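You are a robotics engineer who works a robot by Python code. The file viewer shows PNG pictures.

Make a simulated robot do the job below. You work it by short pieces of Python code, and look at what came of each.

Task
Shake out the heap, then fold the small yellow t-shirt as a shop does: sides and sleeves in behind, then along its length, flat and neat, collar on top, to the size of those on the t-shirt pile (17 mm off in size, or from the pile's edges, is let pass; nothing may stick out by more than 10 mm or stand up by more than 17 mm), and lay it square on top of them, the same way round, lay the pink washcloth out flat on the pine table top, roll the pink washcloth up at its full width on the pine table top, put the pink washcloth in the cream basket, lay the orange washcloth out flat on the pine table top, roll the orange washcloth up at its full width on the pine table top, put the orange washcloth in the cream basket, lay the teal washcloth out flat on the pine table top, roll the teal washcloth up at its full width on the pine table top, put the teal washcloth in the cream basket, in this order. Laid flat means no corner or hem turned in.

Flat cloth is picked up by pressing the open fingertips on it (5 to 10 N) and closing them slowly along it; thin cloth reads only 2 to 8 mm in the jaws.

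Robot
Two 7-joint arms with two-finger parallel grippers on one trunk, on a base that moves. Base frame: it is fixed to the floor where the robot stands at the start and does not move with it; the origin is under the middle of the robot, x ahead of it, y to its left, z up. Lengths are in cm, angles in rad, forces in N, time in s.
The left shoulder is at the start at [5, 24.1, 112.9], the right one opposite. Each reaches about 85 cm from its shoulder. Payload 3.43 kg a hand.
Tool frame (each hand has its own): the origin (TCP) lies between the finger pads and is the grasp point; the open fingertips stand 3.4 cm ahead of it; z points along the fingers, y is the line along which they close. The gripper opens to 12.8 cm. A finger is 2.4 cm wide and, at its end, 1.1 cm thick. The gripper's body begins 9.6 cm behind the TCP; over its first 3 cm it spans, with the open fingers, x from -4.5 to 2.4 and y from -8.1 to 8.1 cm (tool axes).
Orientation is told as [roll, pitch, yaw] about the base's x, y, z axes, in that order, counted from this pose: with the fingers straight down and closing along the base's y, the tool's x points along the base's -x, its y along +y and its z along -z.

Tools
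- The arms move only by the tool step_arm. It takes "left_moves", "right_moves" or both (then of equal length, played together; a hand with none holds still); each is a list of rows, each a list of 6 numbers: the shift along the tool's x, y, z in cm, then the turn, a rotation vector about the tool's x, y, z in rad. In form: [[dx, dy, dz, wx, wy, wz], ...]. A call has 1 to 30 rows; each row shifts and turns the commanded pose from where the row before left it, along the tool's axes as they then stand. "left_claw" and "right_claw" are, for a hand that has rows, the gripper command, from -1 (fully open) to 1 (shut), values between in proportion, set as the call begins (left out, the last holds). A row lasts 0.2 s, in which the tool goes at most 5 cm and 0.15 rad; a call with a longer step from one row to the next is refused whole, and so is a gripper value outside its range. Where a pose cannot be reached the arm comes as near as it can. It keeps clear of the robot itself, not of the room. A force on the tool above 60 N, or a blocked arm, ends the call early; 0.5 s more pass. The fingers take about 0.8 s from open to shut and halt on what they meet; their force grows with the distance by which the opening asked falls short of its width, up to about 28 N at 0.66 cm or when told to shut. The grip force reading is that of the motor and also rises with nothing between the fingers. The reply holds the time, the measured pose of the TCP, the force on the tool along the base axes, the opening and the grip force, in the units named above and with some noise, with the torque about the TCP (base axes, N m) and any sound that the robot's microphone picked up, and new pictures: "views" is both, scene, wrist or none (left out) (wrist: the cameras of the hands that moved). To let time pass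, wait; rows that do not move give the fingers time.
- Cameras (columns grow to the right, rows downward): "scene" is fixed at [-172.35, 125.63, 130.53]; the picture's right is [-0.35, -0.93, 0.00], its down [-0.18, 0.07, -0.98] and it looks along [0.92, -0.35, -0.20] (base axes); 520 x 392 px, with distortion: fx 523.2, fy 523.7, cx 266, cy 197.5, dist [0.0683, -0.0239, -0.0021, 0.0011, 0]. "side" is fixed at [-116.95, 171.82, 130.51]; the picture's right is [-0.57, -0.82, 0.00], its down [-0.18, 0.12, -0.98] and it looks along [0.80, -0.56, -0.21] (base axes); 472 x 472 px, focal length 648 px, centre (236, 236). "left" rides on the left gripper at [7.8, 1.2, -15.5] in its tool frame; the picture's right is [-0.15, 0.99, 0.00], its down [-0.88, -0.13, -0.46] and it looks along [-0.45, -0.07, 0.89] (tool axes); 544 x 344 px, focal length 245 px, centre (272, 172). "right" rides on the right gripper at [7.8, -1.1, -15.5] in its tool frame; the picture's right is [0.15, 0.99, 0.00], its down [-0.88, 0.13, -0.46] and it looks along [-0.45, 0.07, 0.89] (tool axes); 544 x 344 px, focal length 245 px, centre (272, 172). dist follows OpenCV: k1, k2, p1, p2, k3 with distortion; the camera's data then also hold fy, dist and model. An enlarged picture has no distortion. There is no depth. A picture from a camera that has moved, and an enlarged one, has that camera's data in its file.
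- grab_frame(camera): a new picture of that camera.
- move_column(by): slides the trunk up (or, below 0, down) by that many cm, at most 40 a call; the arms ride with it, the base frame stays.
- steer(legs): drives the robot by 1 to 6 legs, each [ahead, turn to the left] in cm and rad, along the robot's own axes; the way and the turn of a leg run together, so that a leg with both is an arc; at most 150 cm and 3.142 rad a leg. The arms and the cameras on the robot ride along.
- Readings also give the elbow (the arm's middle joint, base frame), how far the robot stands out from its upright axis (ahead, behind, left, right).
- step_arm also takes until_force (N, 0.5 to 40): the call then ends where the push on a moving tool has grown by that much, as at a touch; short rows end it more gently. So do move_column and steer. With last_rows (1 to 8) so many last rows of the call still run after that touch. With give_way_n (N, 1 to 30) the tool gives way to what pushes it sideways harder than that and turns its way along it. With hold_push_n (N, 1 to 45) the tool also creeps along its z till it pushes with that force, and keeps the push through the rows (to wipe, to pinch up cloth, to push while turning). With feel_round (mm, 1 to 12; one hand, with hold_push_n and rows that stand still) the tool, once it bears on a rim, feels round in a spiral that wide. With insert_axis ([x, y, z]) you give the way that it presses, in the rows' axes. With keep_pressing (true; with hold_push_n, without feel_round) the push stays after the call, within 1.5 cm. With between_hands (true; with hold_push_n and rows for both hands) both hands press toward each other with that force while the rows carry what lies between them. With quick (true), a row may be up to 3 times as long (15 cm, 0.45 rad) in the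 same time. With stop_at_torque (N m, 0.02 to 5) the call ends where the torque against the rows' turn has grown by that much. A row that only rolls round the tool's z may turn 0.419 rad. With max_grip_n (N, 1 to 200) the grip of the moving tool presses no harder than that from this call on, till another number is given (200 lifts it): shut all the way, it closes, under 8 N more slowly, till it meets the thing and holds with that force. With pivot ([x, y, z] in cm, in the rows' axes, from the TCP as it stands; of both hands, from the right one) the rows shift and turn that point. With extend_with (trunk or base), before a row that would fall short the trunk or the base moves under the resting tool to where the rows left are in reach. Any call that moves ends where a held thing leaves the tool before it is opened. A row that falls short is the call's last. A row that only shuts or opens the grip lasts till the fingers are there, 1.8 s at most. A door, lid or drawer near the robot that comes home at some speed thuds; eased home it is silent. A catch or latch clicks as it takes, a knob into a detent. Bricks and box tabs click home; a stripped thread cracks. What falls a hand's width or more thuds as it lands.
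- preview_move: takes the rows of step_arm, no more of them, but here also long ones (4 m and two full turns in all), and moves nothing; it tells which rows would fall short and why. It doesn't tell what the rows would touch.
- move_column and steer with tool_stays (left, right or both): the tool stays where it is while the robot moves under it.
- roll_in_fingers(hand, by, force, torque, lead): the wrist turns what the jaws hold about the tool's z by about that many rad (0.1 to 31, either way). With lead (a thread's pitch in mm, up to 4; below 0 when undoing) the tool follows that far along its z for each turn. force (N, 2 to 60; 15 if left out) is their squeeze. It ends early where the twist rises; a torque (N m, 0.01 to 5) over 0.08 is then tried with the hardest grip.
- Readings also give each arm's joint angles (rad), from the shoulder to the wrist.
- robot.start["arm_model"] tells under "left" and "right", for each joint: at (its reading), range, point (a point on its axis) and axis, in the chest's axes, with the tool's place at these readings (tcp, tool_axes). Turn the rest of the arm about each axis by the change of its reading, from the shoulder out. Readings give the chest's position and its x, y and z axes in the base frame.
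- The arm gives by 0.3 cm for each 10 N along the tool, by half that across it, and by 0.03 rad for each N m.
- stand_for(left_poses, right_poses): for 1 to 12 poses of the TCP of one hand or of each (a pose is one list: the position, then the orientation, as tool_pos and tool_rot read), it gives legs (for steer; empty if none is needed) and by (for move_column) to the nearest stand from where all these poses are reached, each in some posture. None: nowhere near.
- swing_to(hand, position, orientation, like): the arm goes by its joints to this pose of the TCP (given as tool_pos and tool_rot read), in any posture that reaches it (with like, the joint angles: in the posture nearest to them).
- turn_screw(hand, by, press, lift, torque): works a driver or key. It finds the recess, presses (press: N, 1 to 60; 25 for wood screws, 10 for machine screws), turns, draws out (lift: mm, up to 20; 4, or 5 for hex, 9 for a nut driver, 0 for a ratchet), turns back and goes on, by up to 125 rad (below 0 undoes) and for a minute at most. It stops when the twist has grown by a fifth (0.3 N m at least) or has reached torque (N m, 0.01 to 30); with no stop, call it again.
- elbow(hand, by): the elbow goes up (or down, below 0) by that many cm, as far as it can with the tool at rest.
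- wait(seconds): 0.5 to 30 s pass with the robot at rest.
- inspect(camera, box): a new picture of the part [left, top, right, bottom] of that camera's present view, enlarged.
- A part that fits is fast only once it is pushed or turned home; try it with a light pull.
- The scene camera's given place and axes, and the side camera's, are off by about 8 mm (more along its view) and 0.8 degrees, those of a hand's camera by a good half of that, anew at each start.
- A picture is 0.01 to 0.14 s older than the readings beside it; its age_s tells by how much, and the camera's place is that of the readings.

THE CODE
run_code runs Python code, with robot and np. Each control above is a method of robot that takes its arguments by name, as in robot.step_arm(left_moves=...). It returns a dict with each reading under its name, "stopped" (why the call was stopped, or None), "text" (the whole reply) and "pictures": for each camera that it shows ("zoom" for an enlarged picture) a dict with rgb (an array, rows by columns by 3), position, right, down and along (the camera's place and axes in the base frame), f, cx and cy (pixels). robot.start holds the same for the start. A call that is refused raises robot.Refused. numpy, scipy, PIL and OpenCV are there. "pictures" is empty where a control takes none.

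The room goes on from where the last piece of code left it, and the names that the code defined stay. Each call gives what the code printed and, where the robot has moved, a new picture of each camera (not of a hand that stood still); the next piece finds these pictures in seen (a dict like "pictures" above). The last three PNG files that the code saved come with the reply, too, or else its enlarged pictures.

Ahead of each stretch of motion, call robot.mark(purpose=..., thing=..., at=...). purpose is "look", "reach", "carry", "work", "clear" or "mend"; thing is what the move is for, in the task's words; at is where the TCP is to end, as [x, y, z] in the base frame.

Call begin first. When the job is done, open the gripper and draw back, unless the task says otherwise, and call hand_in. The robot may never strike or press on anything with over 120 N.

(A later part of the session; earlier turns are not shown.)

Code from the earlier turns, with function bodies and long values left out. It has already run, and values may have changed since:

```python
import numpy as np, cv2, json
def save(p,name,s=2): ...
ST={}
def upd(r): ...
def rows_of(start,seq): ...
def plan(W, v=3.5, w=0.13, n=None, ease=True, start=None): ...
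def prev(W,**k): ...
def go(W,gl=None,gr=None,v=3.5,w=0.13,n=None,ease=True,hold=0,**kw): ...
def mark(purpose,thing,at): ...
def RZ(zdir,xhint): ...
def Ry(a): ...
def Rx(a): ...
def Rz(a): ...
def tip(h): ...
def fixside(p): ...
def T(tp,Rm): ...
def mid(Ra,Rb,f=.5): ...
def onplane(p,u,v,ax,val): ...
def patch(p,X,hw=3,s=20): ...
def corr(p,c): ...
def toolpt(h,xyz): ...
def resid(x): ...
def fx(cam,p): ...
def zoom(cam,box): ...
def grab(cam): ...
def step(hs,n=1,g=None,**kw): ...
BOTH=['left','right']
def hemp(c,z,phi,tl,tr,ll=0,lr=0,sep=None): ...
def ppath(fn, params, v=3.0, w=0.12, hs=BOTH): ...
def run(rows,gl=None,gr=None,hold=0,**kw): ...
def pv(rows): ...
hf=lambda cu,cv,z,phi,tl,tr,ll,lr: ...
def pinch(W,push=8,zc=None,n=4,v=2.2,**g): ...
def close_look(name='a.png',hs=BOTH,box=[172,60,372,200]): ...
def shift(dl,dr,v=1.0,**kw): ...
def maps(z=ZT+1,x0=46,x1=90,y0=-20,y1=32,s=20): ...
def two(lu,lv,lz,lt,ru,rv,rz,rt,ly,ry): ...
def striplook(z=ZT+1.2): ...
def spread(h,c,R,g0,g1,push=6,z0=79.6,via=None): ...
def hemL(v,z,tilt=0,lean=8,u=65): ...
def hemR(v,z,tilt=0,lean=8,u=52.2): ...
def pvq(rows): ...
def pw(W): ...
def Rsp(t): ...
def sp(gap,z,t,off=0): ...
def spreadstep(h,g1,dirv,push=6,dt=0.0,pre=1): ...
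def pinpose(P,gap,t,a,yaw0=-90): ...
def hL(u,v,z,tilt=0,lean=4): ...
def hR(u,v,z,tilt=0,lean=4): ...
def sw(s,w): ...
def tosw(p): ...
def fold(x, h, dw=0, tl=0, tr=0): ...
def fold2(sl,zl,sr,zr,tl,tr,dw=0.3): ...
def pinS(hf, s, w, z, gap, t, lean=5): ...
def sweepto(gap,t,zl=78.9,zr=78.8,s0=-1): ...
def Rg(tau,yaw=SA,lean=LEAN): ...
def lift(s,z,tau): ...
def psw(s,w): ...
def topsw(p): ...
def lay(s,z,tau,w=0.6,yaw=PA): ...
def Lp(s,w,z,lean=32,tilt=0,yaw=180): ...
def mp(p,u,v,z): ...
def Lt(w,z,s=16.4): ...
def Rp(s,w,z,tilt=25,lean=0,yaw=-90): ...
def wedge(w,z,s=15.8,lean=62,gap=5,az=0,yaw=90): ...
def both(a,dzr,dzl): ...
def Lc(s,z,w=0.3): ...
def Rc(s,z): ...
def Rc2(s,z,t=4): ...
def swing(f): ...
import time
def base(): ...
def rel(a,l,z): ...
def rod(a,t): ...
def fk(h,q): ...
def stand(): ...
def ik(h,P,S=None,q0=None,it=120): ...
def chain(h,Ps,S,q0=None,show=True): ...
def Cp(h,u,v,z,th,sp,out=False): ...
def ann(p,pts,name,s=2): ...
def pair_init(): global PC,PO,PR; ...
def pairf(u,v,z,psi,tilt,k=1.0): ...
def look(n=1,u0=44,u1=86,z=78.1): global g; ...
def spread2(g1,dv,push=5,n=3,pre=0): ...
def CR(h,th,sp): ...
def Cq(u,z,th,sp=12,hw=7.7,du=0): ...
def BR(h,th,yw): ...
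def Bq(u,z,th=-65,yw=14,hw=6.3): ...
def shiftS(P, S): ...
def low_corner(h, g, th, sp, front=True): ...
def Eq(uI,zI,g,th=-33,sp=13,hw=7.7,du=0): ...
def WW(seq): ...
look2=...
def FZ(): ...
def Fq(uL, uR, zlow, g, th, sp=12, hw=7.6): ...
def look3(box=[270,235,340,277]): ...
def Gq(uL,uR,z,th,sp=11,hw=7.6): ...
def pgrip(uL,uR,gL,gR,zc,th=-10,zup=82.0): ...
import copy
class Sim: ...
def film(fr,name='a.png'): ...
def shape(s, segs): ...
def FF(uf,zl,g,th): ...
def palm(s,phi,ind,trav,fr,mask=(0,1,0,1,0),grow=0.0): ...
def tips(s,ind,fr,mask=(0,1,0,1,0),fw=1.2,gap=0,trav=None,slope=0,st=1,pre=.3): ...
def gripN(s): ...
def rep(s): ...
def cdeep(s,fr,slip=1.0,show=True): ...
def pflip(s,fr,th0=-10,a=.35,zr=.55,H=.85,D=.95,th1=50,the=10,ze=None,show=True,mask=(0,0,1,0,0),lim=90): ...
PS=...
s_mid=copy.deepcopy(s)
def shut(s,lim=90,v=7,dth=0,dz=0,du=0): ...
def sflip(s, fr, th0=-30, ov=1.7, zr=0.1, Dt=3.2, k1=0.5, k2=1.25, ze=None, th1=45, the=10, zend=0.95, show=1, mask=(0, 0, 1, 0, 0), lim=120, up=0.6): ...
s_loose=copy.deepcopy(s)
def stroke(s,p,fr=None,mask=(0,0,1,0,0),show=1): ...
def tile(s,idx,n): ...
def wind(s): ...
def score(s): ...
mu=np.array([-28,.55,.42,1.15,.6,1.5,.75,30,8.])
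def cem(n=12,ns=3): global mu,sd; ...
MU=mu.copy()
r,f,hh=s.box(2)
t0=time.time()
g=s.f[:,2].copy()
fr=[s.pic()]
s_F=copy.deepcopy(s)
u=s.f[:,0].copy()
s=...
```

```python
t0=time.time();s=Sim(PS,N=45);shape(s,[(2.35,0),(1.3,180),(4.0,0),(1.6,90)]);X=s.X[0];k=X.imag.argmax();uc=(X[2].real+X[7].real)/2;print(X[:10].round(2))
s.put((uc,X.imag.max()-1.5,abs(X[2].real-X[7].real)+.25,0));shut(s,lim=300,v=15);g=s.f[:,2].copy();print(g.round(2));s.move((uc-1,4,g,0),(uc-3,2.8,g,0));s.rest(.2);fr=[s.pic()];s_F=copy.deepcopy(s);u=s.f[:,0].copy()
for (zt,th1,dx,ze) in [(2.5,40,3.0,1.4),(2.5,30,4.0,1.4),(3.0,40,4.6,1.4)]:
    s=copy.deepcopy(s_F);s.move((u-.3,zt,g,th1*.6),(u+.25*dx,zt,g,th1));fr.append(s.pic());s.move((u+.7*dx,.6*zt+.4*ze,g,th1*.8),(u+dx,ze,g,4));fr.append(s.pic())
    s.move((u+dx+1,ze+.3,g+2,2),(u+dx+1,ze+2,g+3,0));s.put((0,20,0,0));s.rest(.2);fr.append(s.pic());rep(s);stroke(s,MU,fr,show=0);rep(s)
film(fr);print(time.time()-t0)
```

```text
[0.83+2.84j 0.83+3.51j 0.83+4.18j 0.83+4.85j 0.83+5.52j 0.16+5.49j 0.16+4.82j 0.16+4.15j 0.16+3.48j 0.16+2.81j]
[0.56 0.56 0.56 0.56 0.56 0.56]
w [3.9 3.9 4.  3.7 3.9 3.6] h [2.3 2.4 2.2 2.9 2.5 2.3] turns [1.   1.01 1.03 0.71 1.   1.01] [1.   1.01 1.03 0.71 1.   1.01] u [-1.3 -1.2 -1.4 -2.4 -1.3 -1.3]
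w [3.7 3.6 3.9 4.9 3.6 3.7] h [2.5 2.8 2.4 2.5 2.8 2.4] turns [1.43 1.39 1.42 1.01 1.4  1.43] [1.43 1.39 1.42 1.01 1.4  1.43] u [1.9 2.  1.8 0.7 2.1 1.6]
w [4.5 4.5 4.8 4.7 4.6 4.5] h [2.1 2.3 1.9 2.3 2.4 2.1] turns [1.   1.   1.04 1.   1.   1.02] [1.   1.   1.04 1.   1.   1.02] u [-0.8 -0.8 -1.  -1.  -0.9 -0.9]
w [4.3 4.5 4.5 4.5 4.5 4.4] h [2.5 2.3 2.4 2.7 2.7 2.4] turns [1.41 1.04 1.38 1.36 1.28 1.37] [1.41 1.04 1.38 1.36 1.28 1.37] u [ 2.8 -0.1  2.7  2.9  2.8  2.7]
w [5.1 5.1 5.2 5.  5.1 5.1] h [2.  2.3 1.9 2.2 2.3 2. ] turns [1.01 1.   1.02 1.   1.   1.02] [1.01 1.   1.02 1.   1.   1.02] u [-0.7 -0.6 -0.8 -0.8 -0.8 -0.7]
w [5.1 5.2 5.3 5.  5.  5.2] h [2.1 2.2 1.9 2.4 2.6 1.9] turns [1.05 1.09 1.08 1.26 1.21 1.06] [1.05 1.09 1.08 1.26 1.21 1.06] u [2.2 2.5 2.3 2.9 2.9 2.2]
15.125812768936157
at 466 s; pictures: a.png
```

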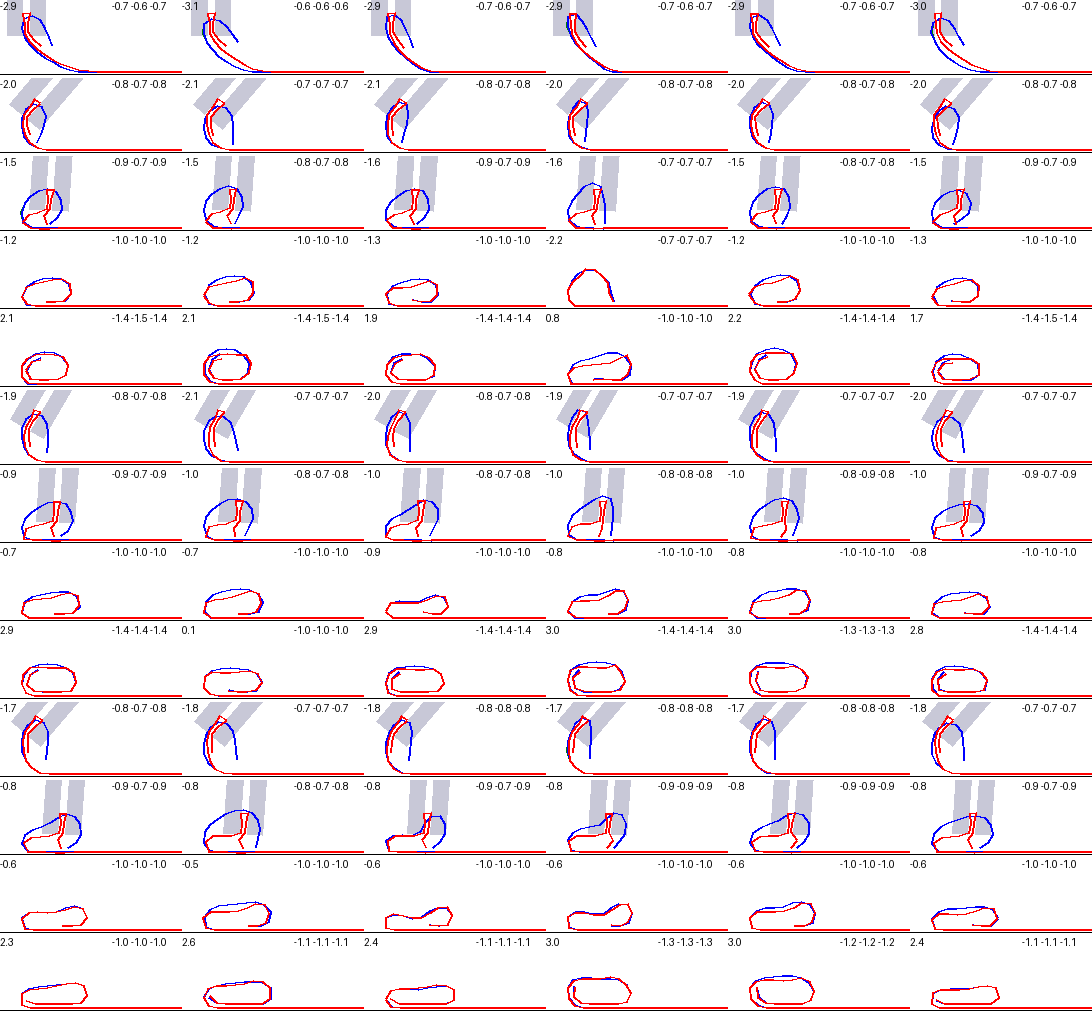

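```python
t0=time.time();s=Sim(PS,N=45);shape(s,[(3.0,0),(1.3,180),(4.0,0),(1.6,90)]);X=s.X[0];uc=(X[2].real+X[8].real)/2
s.put((uc,X.imag.max()-.75,abs(X[2].real-X[8].real)+.25,0));shut(s,lim=300,v=15);g=s.f[:,2].copy();s.move((uc-1,4.5,g,0),(uc-3,3.4,g,0));s.rest(.2);fr=[];s_F=copy.deepcopy(s);u=s.f[:,0].copy()
for (zt,th1,dx,ze) in [(3.0,45,3.2,1.5),(3.0,45,4.0,1.5)]:
    s=copy.deepcopy(s_F);s.move((u-.3,zt,g,th1*.6),(u+.25*dx,zt,g,th1));fr.append(s.pic());s.move((u+.7*dx,.55*zt+.45*ze,g,th1*.9),(u+dx,ze,g,8))
    s.move((u+dx+1,ze+.3,g+2,2),(u+dx+1,ze+2,g+3,0));s.put((0,20,0,0));s.rest(.2);fr.append(s.pic());rep(s);stroke(s,MU,fr,show=0);rep(s)
for p in ([-30,.62,.45,1.35,.7,2.2,.62,48,6],[-30,.62,.45,1.15,.8,2.3,.62,48,6]):
    s=Sim(PS,N=45);shape(s,[(1.7,0),(3.9,185)]);s.rest(.4);rep(s);stroke(s,p,fr,show=2);rep(s);del fr[-4],fr[-2];stroke(s,MU,fr,show=0);rep(s)
film(fr);print(time.time()-t0)
```

```text
w [3.5 3.3 3.5 3.3 3.2 3.4] h [2.4 2.5 2.5 2.7 2.8 2.2] turns [1.01 1.04 1.04 1.04 1.   1.03] [1.01 1.04 1.04 1.04 1.   1.03] u [-1.6 -1.7 -1.7 -1.6 -1.7 -1.7]
w [3.5 3.3 3.6 3.4 3.3 3.3] h [2.4 2.5 2.4 2.7 2.8 2.3] turns [1.51 1.53 1.54 1.49 1.4  1.6 ] [1.51 1.53 1.54 1.49 1.4  1.6 ] u [1.4 1.1 1.4 1.4 1.1 1. ]
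w [3.7 3.4 3.7 3.6 3.6 3.6] h [2.2 2.3 2.1 2.4 2.4 2.1] turns [1.01 1.04 1.04 1.04 1.03 1.03] [1.01 1.04 1.04 1.04 1.03 1.03] u [-1.3 -1.3 -1.3 -1.3 -1.2 -1.3]
w [3.7 3.4 3.6 3.5 3.5 3.6] h [2.3 2.4 2.3 2.5 2.6 2.2] turns [1.58 1.6  1.62 1.59 1.55 1.6 ] [1.58 1.6  1.62 1.59 1.55 1.6 ] u [1.9 1.5 1.8 1.7 1.8 1.5]
w [3.4 3.4 3.4 3.3 3.3 3.5] h [1.5 1.6 1.5 1.7 1.7 1.5] turns [0.55 0.57 0.55 0.58 0.58 0.53] [0.55 0.57 0.55 0.58 0.58 0.53] u [-0.5 -0.4 -0.4 -0.3 -0.3 -0.5]
w [3.5 3.2 3.4 3.4 3.4 3.2] h [2.4 2.5 2.4 2.4 2.5 2.3] turns [1.   1.02 1.03 1.   1.02 1.02] [1.   1.02 1.03 1.   1.02 1.02] u [2.5 2.6 2.5 2.7 2.6 2.5]
w [3.6 3.1 3.5 3.3 3.4 3.3] h [2.6 2.5 2.3 2.6 2.6 2.3] turns [1.34 1.5  1.5  1.49 1.47 1.49] [1.34 1.5  1.5  1.49 1.47 1.49] u [5.3 5.3 5.4 5.8 5.6 5. ]
w [3.4 3.4 3.4 3.3 3.3 3.5] h [1.5 1.6 1.5 1.7 1.7 1.5] turns [0.55 0.57 0.55 0.58 0.58 0.53] [0.55 0.57 0.55 0.58 0.58 0.53] u [-0.5 -0.4 -0.4 -0.3 -0.3 -0.5]
w [3.5 3.3 3.5 3.5 3.5 3.4] h [2.3 2.5 2.3 2.4 2.4 2.2] turns [1.01 1.04 1.03 1.   1.02 1.02] [1.01 1.04 1.03 1.   1.02 1.02] u [2.6 2.7 2.6 2.8 2.8 2.5]
w [3.4 3.3 3.6 3.4 3.4 3.4] h [2.5 2.5 2.3 2.7 2.7 2.4] turns [1.45 1.48 1.5  1.46 1.44 1.44] [1.45 1.48 1.5  1.46 1.44 1.44] u [5.4 5.4 5.6 5.9 5.8 5.1]
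23.636679887771606
at 466 s; pictures: a.png
```

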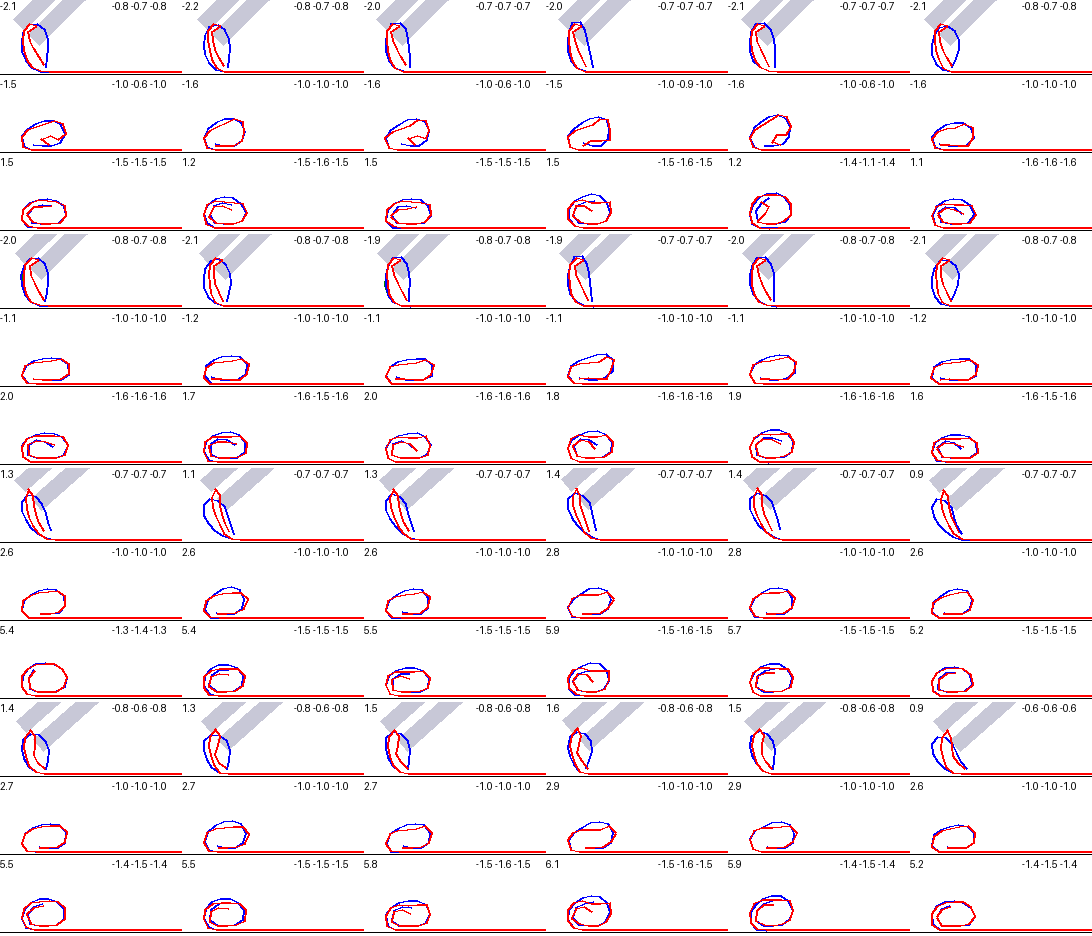

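```python
look2(56,78,z=78.3,box=[235,222,335,277])
```

```text
at 466 s; pictures: a.png, b.png
```

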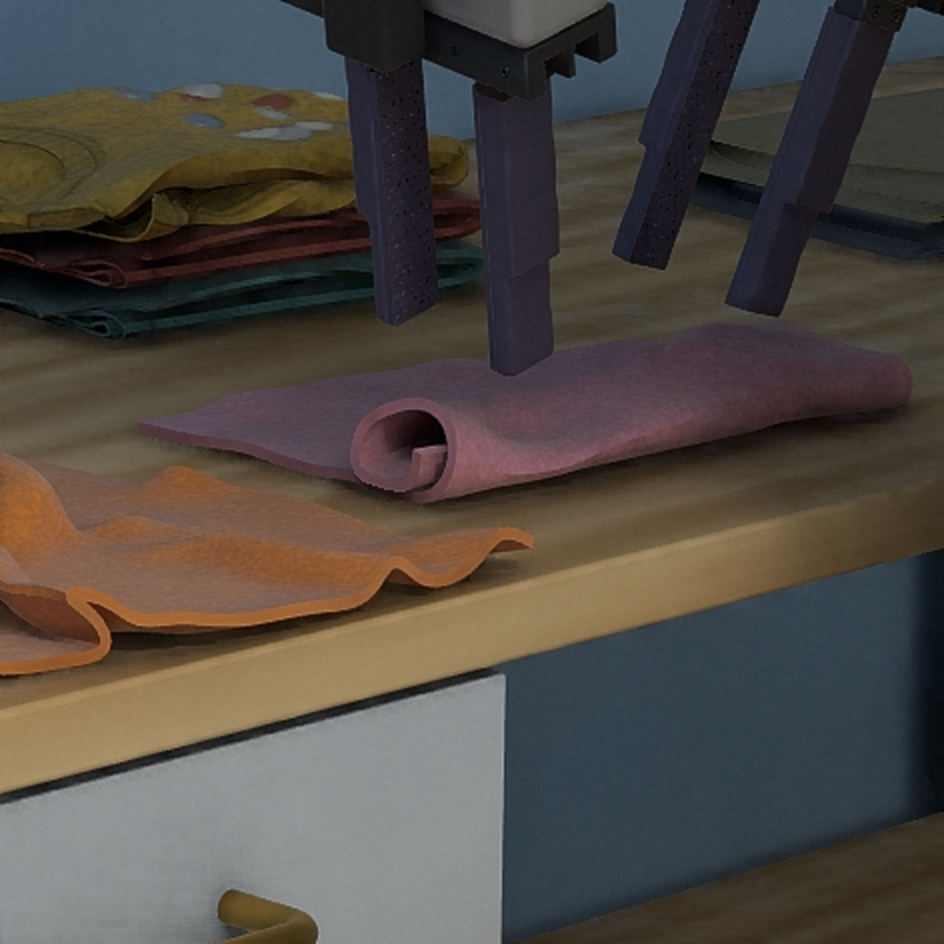

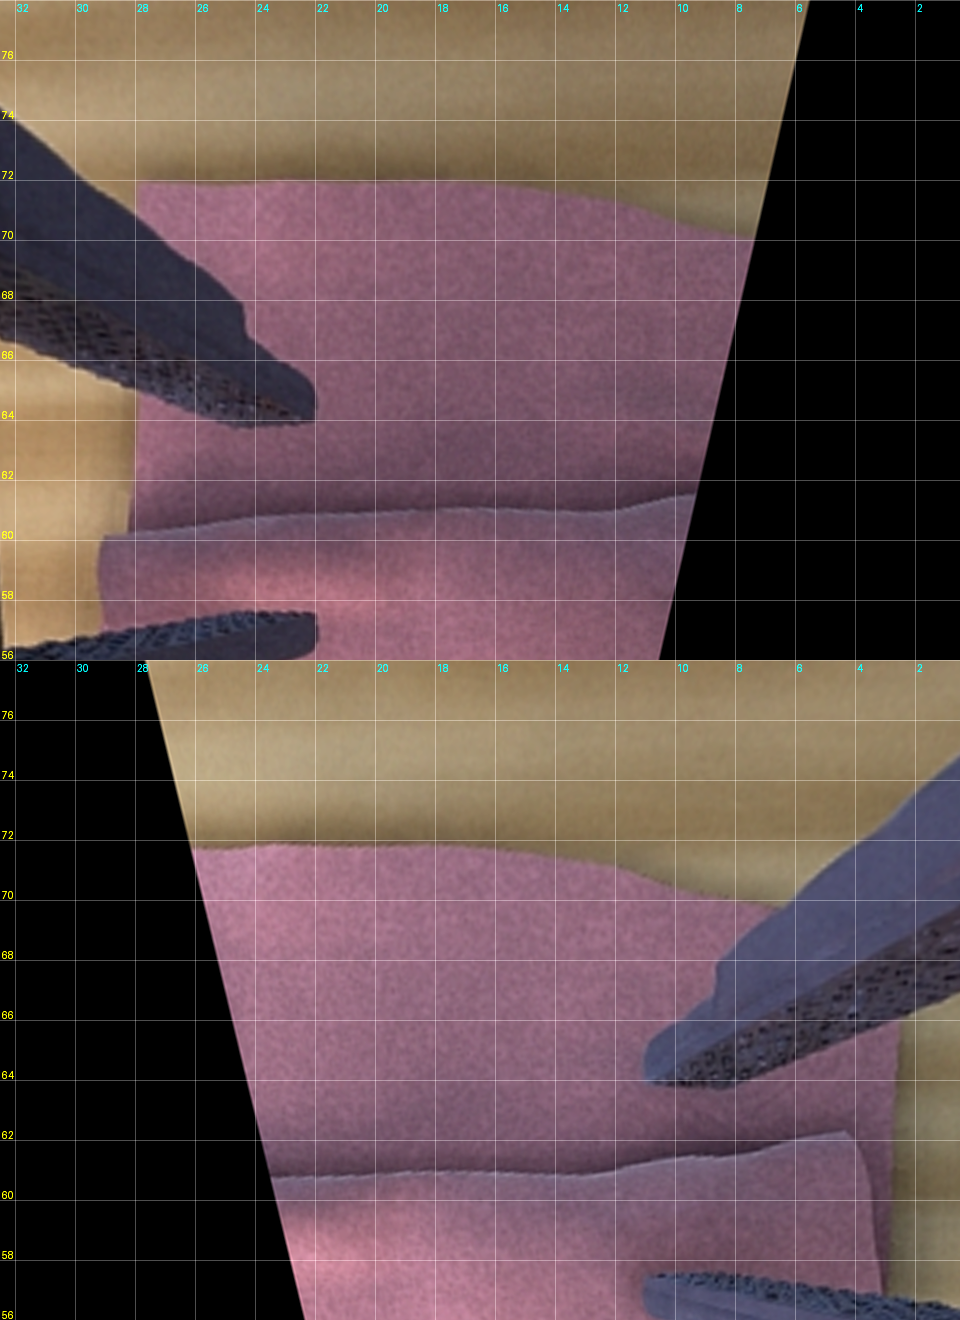

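```python
def Hq(uL,uR,vc,z,th,sp=13,hw=7.3):
    return {h:T([u,vc+sg*hw,z],CR(h,th,sp)) for h,sg,u in [('left',1,uL),('right',-1,uR)]}
mark('mend','pink washcloth',[67.5,15.1,82])
pinch(WW([Hq(67.5,65.8,15.3,81.5,-1),Hq(68.5,66.6,15.1,78.62,0)]),push=7,v=2.0,gl=2.7,gr=2.7,max_grip_n=200)
step(BOTH,1);print([ST[h+'_finger_gap'] for h in BOTH])
if min(ST[h+'_finger_gap'] for h in BOTH)>0.25:
    prm=[[68.5,66.6,15.1,78.6,0],[68.3,66.9,15.2,83,-4],[69,68.5,15.7,94,-18],[72,72,16.3,106.5,-33]]
    rows=ppath(Hq,prm,v=3,w=0.12);print(pvq(rows));run(rows,hold=1,max_grip_n=200);print([ST[h+'_finger_gap'] for h in BOTH])
save(zoom('side',[200,140,340,280]),'a.png');close_look('b.png',box=[122,0,422,190])
```

```text
["left joints allow a turn about the tool's z of: [2.443, -3.491]", "right joints allow a turn about the tool's z of: [3.84, -2.443]"]
pressed {'left': (array([68.51, 22.36, 78.57]), 9.1), 'right': (array([66.58,  7.72, 78.53]), 6.3)}
closed {'left': (array([68.56, 22.23, 78.61]), 8.0, 0.0), 'right': (array([66.68,  7.8 , 78.55]), 6.4, 0.0)}
[0.0, 0.0]
at 471 s; pictures: scene, right, left, side, a.png, b.png
```

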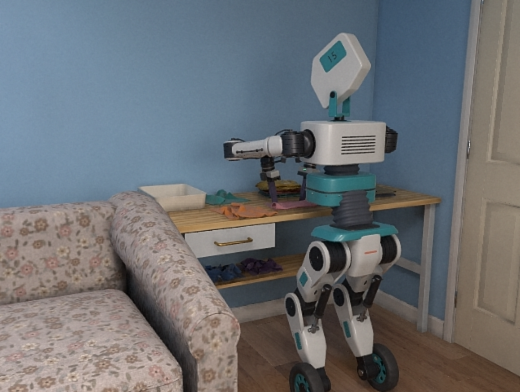

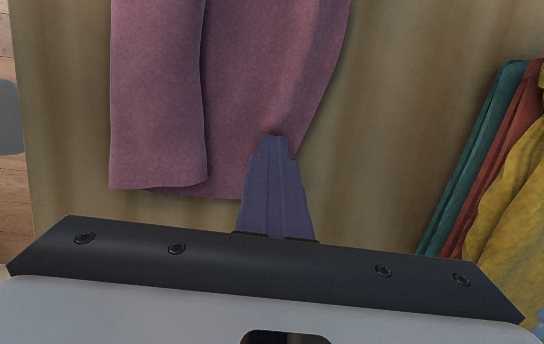

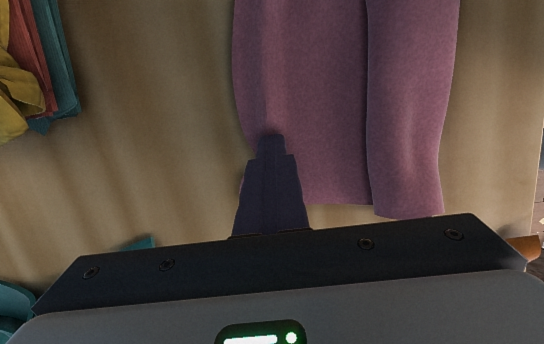

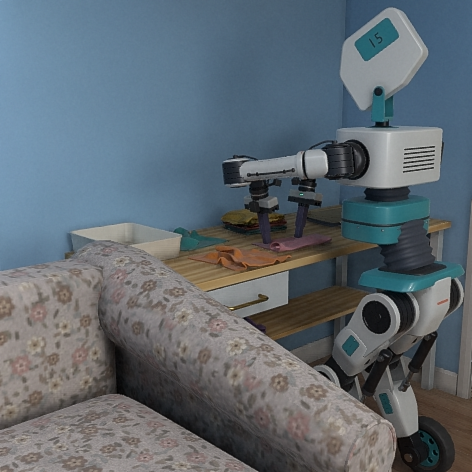

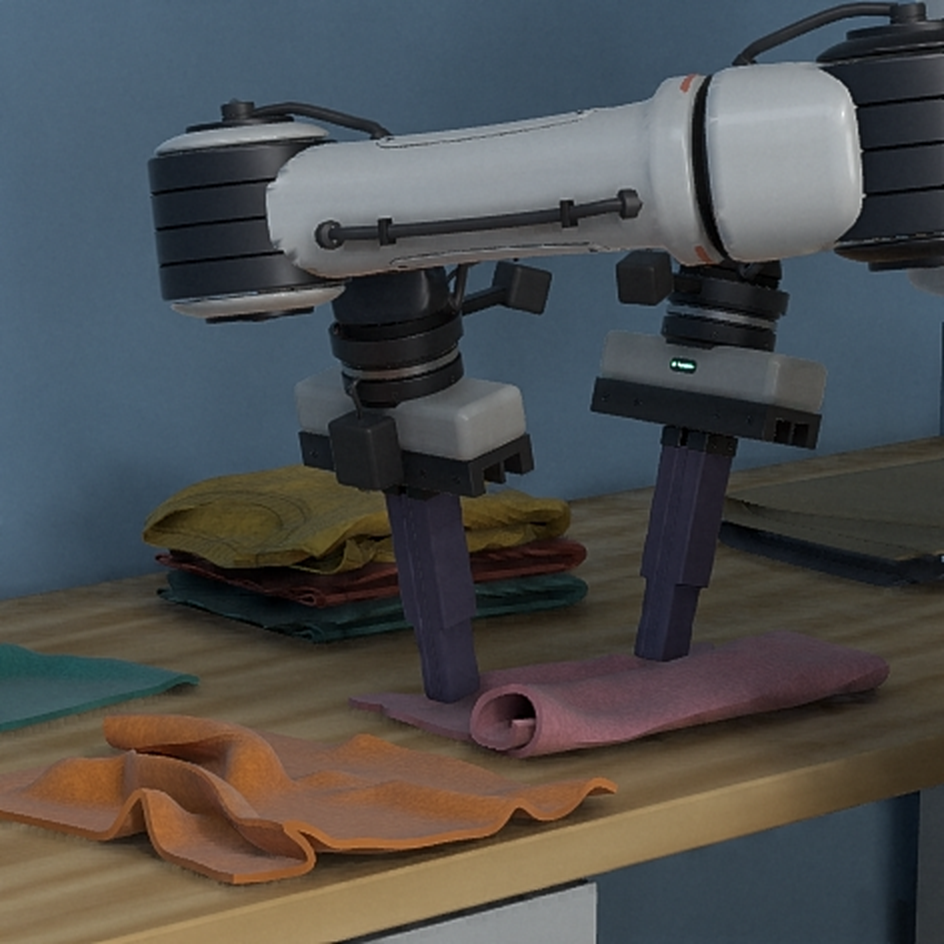

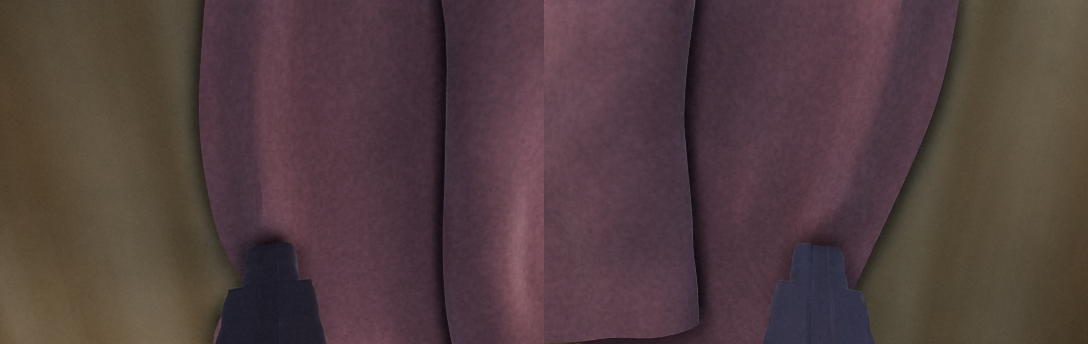

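```python
run(plan(WW([Hq(68.4,66.5,15.1,79.5,0)]),n=2,ease=False))
run(plan(WW([Hq(68.3,66.4,15.1,79.3,0)]),n=2,ease=False),gl=4,gr=4,max_grip_n=200)
pinch(WW([Hq(68.3,66.4,15.1,78.55,0)]),push=7,v=1.0)
step(BOTH,1);print([ST[h+'_finger_gap'] for h in BOTH]);save(zoom('side',[225,222,325,277]),'c.png',1)
if min(ST[h+'_finger_gap'] for h in BOTH)>0.25:
    prm=[[68.3,66.4,15.1,78.6,0],[68.2,66.8,15.2,83,-4],[69,68.5,15.7,94,-18],[72,72,16.3,106.5,-33]]
    rows=ppath(Hq,prm,v=3,w=0.12);print(pvq(rows));run(rows,hold=1,max_grip_n=200);print([ST[h+'_finger_gap'] for h in BOTH])
save(zoom('side',[200,140,340,280]),'a.png');close_look('b.png',box=[122,0,422,190])
```

```text
STOP stopped in row 2 (right hand): the held thing left the tool; the commanded pose is now the measured one
['stopped in row 2 (right hand): the held thing left the tool; the commanded pose is now the measured one']
["left joints allow a turn about the tool's z of: [2.443, -3.491]", "right joints allow a turn about the tool's z of: [3.84, -2.443]"]
pressed {'left': (array([68.31, 22.38, 78.61]), 7.0), 'right': (array([66.39,  7.81, 78.5 ]), 6.9)}
closed {'left': (array([68.38, 22.34, 78.61]), 6.9, 0.44), 'right': (array([66.48,  7.89, 78.52]), 8.1, 0.42)}
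[0.44, 0.42]
OK
[0.42, 0.4]
at 481 s; pictures: scene, right, left, side, c.png, a.png, b.png
```

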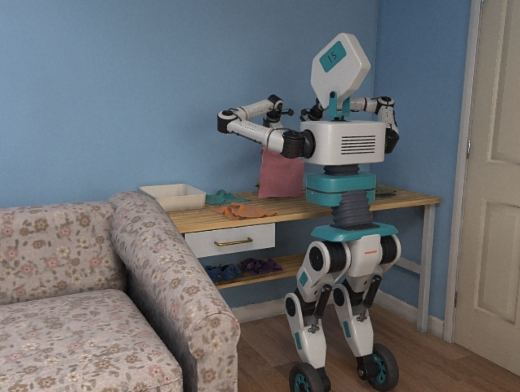

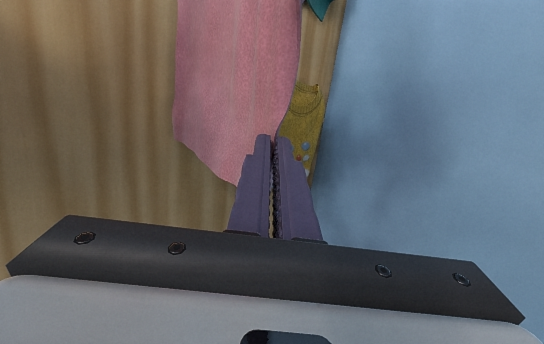

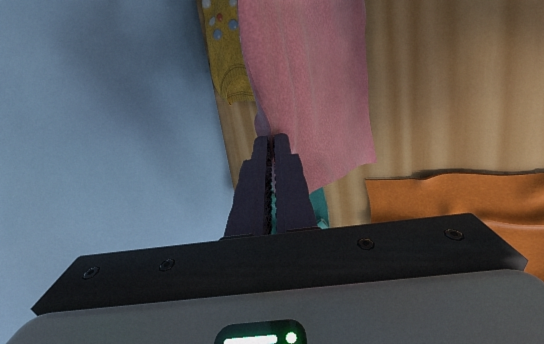

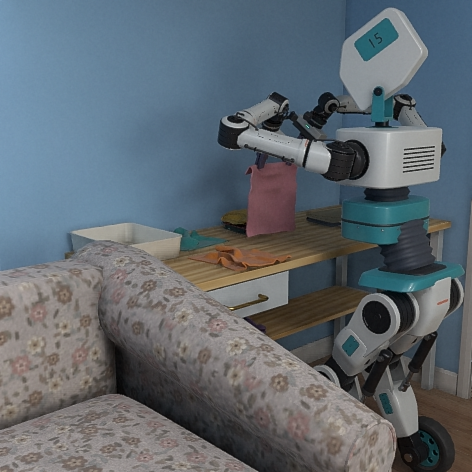

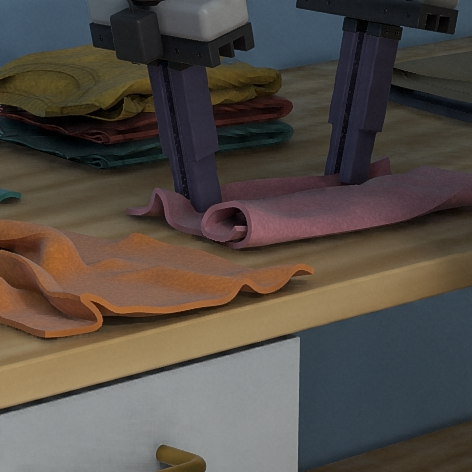

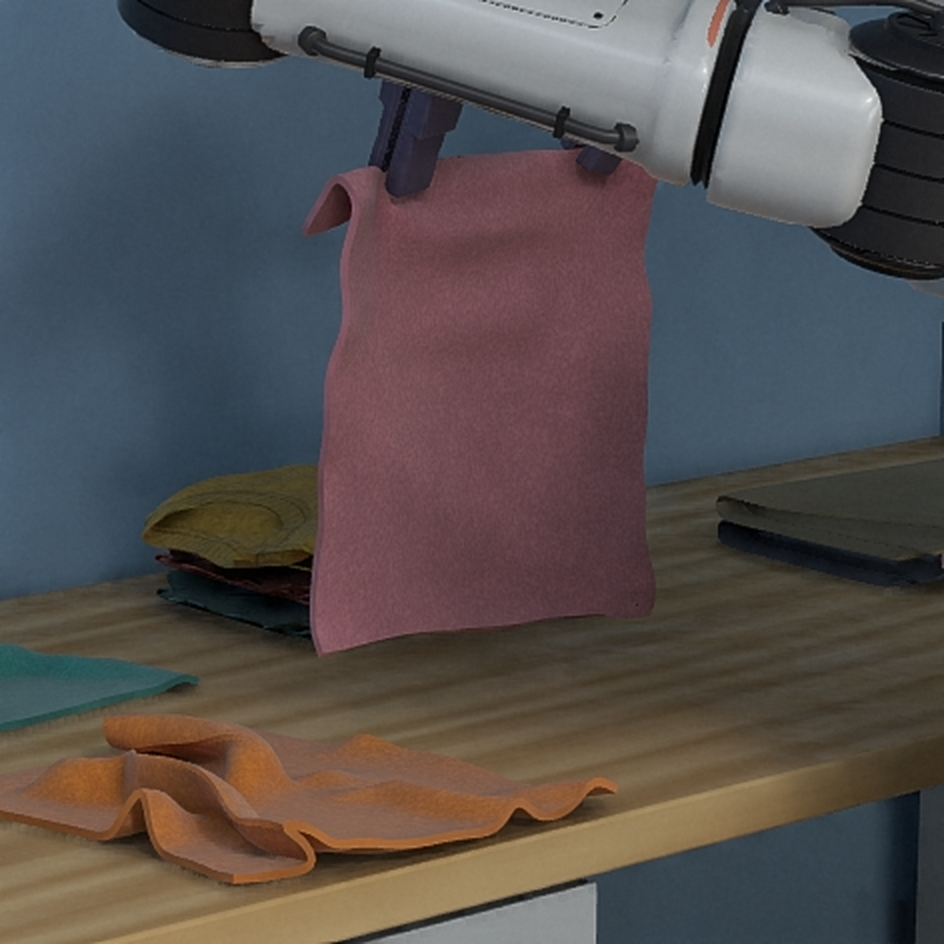

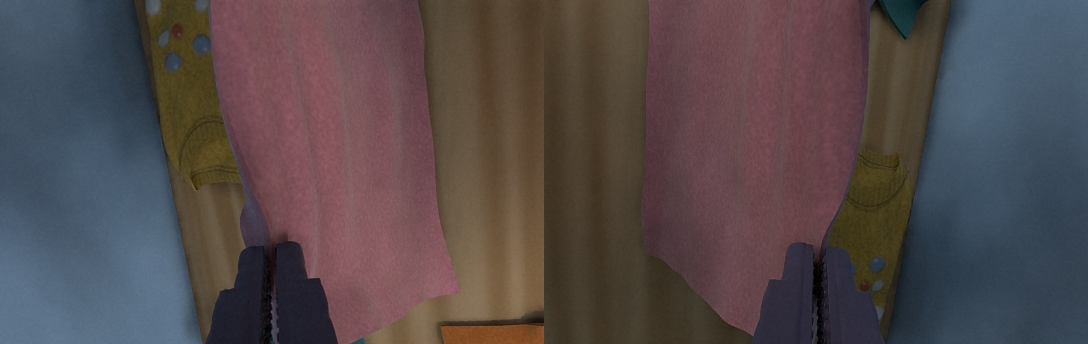

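```python
mark('mend','pink washcloth',[50,16.3,84])
r=upd(robot.steer(legs=[[-9,0]],tool_stays='both'));print(r['stopped'],np.round(stand(),1))
VC=16.3;c=(tip('left')+tip('right'))/2
def Kq(u,z,th,sp=13,hw=7.3,du=0): return Hq(u+du,u-du,VC,z,th,sp,hw)
prm=[[c[0],c[2],-33,13,7.3],[73.8,104.8,-33,13,7.3],[70,101.5,-30,13,7.3],[61,93,-18,13,7.3],[52,85,0,14,7.3],[48.4,81.7,12,15,7.35],[49.4,81.2,42,21,7.4]]
rows=ppath(Kq,prm,v=2.6,w=0.13);print(len(rows['left']),pvq(rows))
if pvq(rows)=='OK': run(rows,hold=1)
print(FZ(),[ST[h+'_finger_gap'] for h in BOTH])
save(zoom('side',[222,222,345,280]),'a.png');close_look('b.png',box=[122,0,422,190])
```

```text
None [  9.4  16.3 112.4   0.4]
20 OK
[3.5, 1.7] [0.4, 0.4]
at 490 s; pictures: scene, right, left, side, a.png, b.png
```

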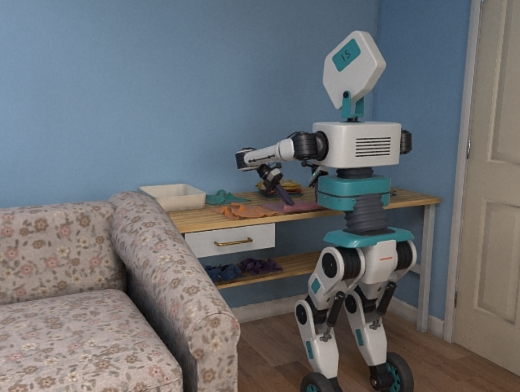

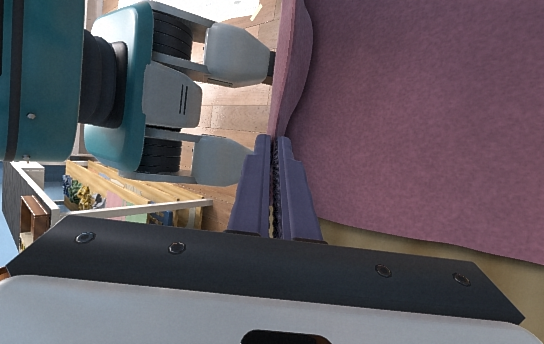

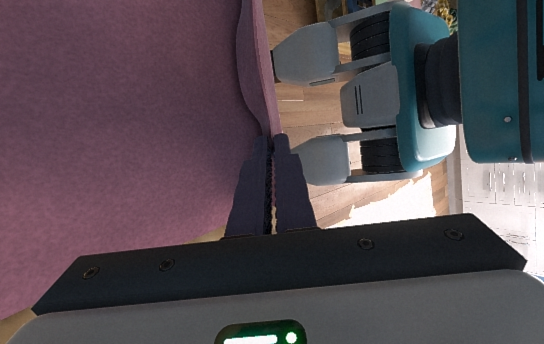

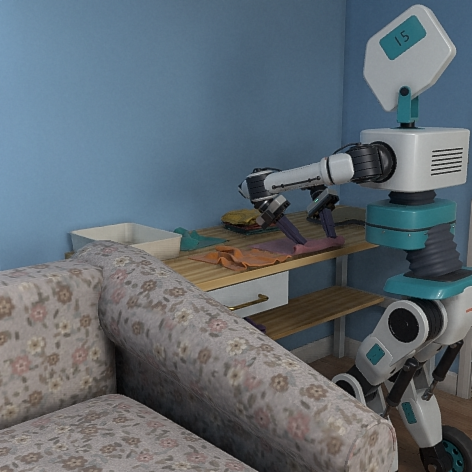

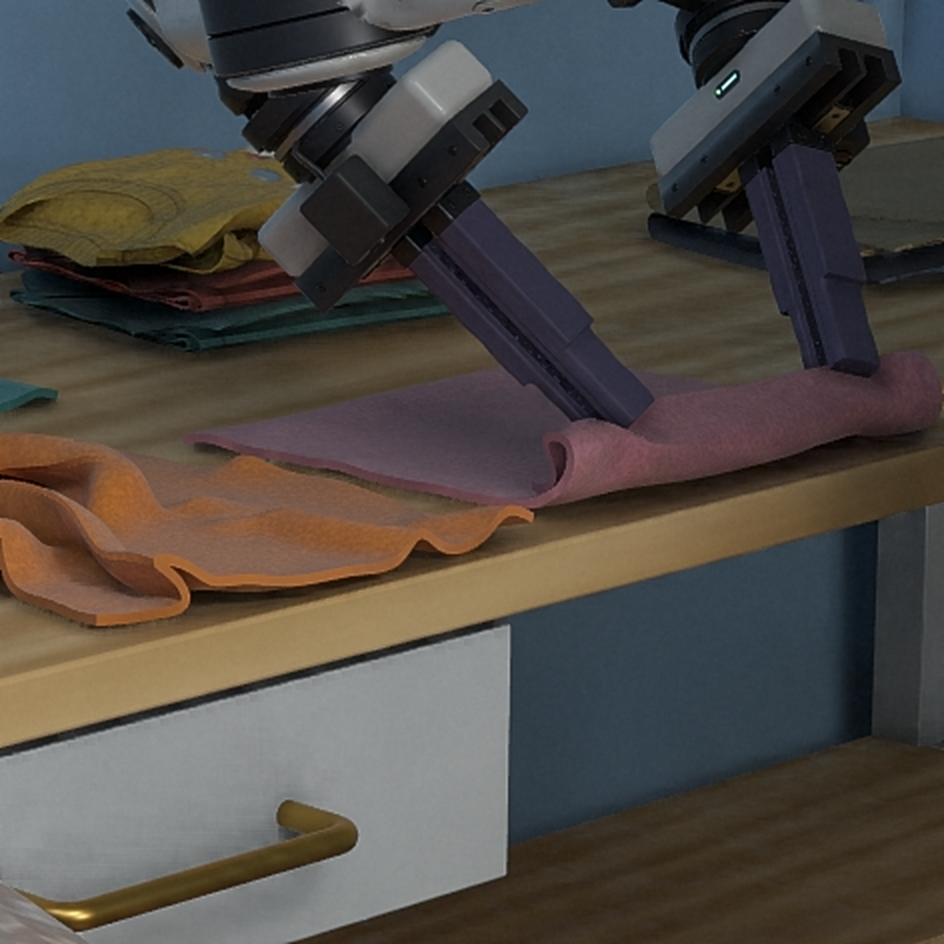

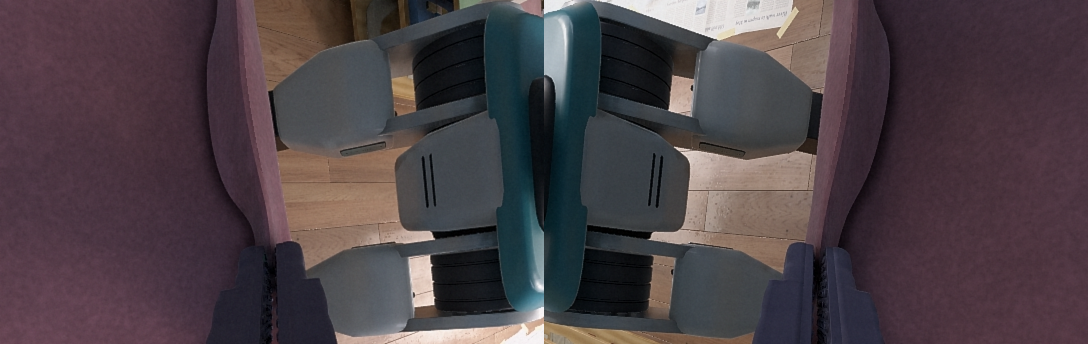

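```python
mark('work','pink washcloth',[52.8,16.3,83])
rows=ppath(Kq,[[49.4,81.2,42,21,7.4],[50.3,80.9,46,22,7.4],[51.6,80.2,40,20,7.35],[52.5,79.7,10,13,7.3]],v=0.9,w=0.14);print(len(rows['left']),pvq(rows));run(rows);print(FZ())
save(zoom('side',[262,232,345,280]),'c.png',1)
run(plan(WW([Kq(53.4,80.0,4)]),n=2,ease=False),gl=2.5,gr=2.5,max_grip_n=200)
rows=plan(WW([Kq(53.2,82,0),Kq(50.5,82.6,-22)]),v=1.5,w=0.14);print(pvq(rows));run(rows,gl=3.6,gr=3.6)
look2(44,62,z=79.0,box=[262,232,345,280])
```

```text
9 OK
[2.0, 1.7]
OK
at 495 s; pictures: scene, right, left, side, c.png, a.png, b.png
```

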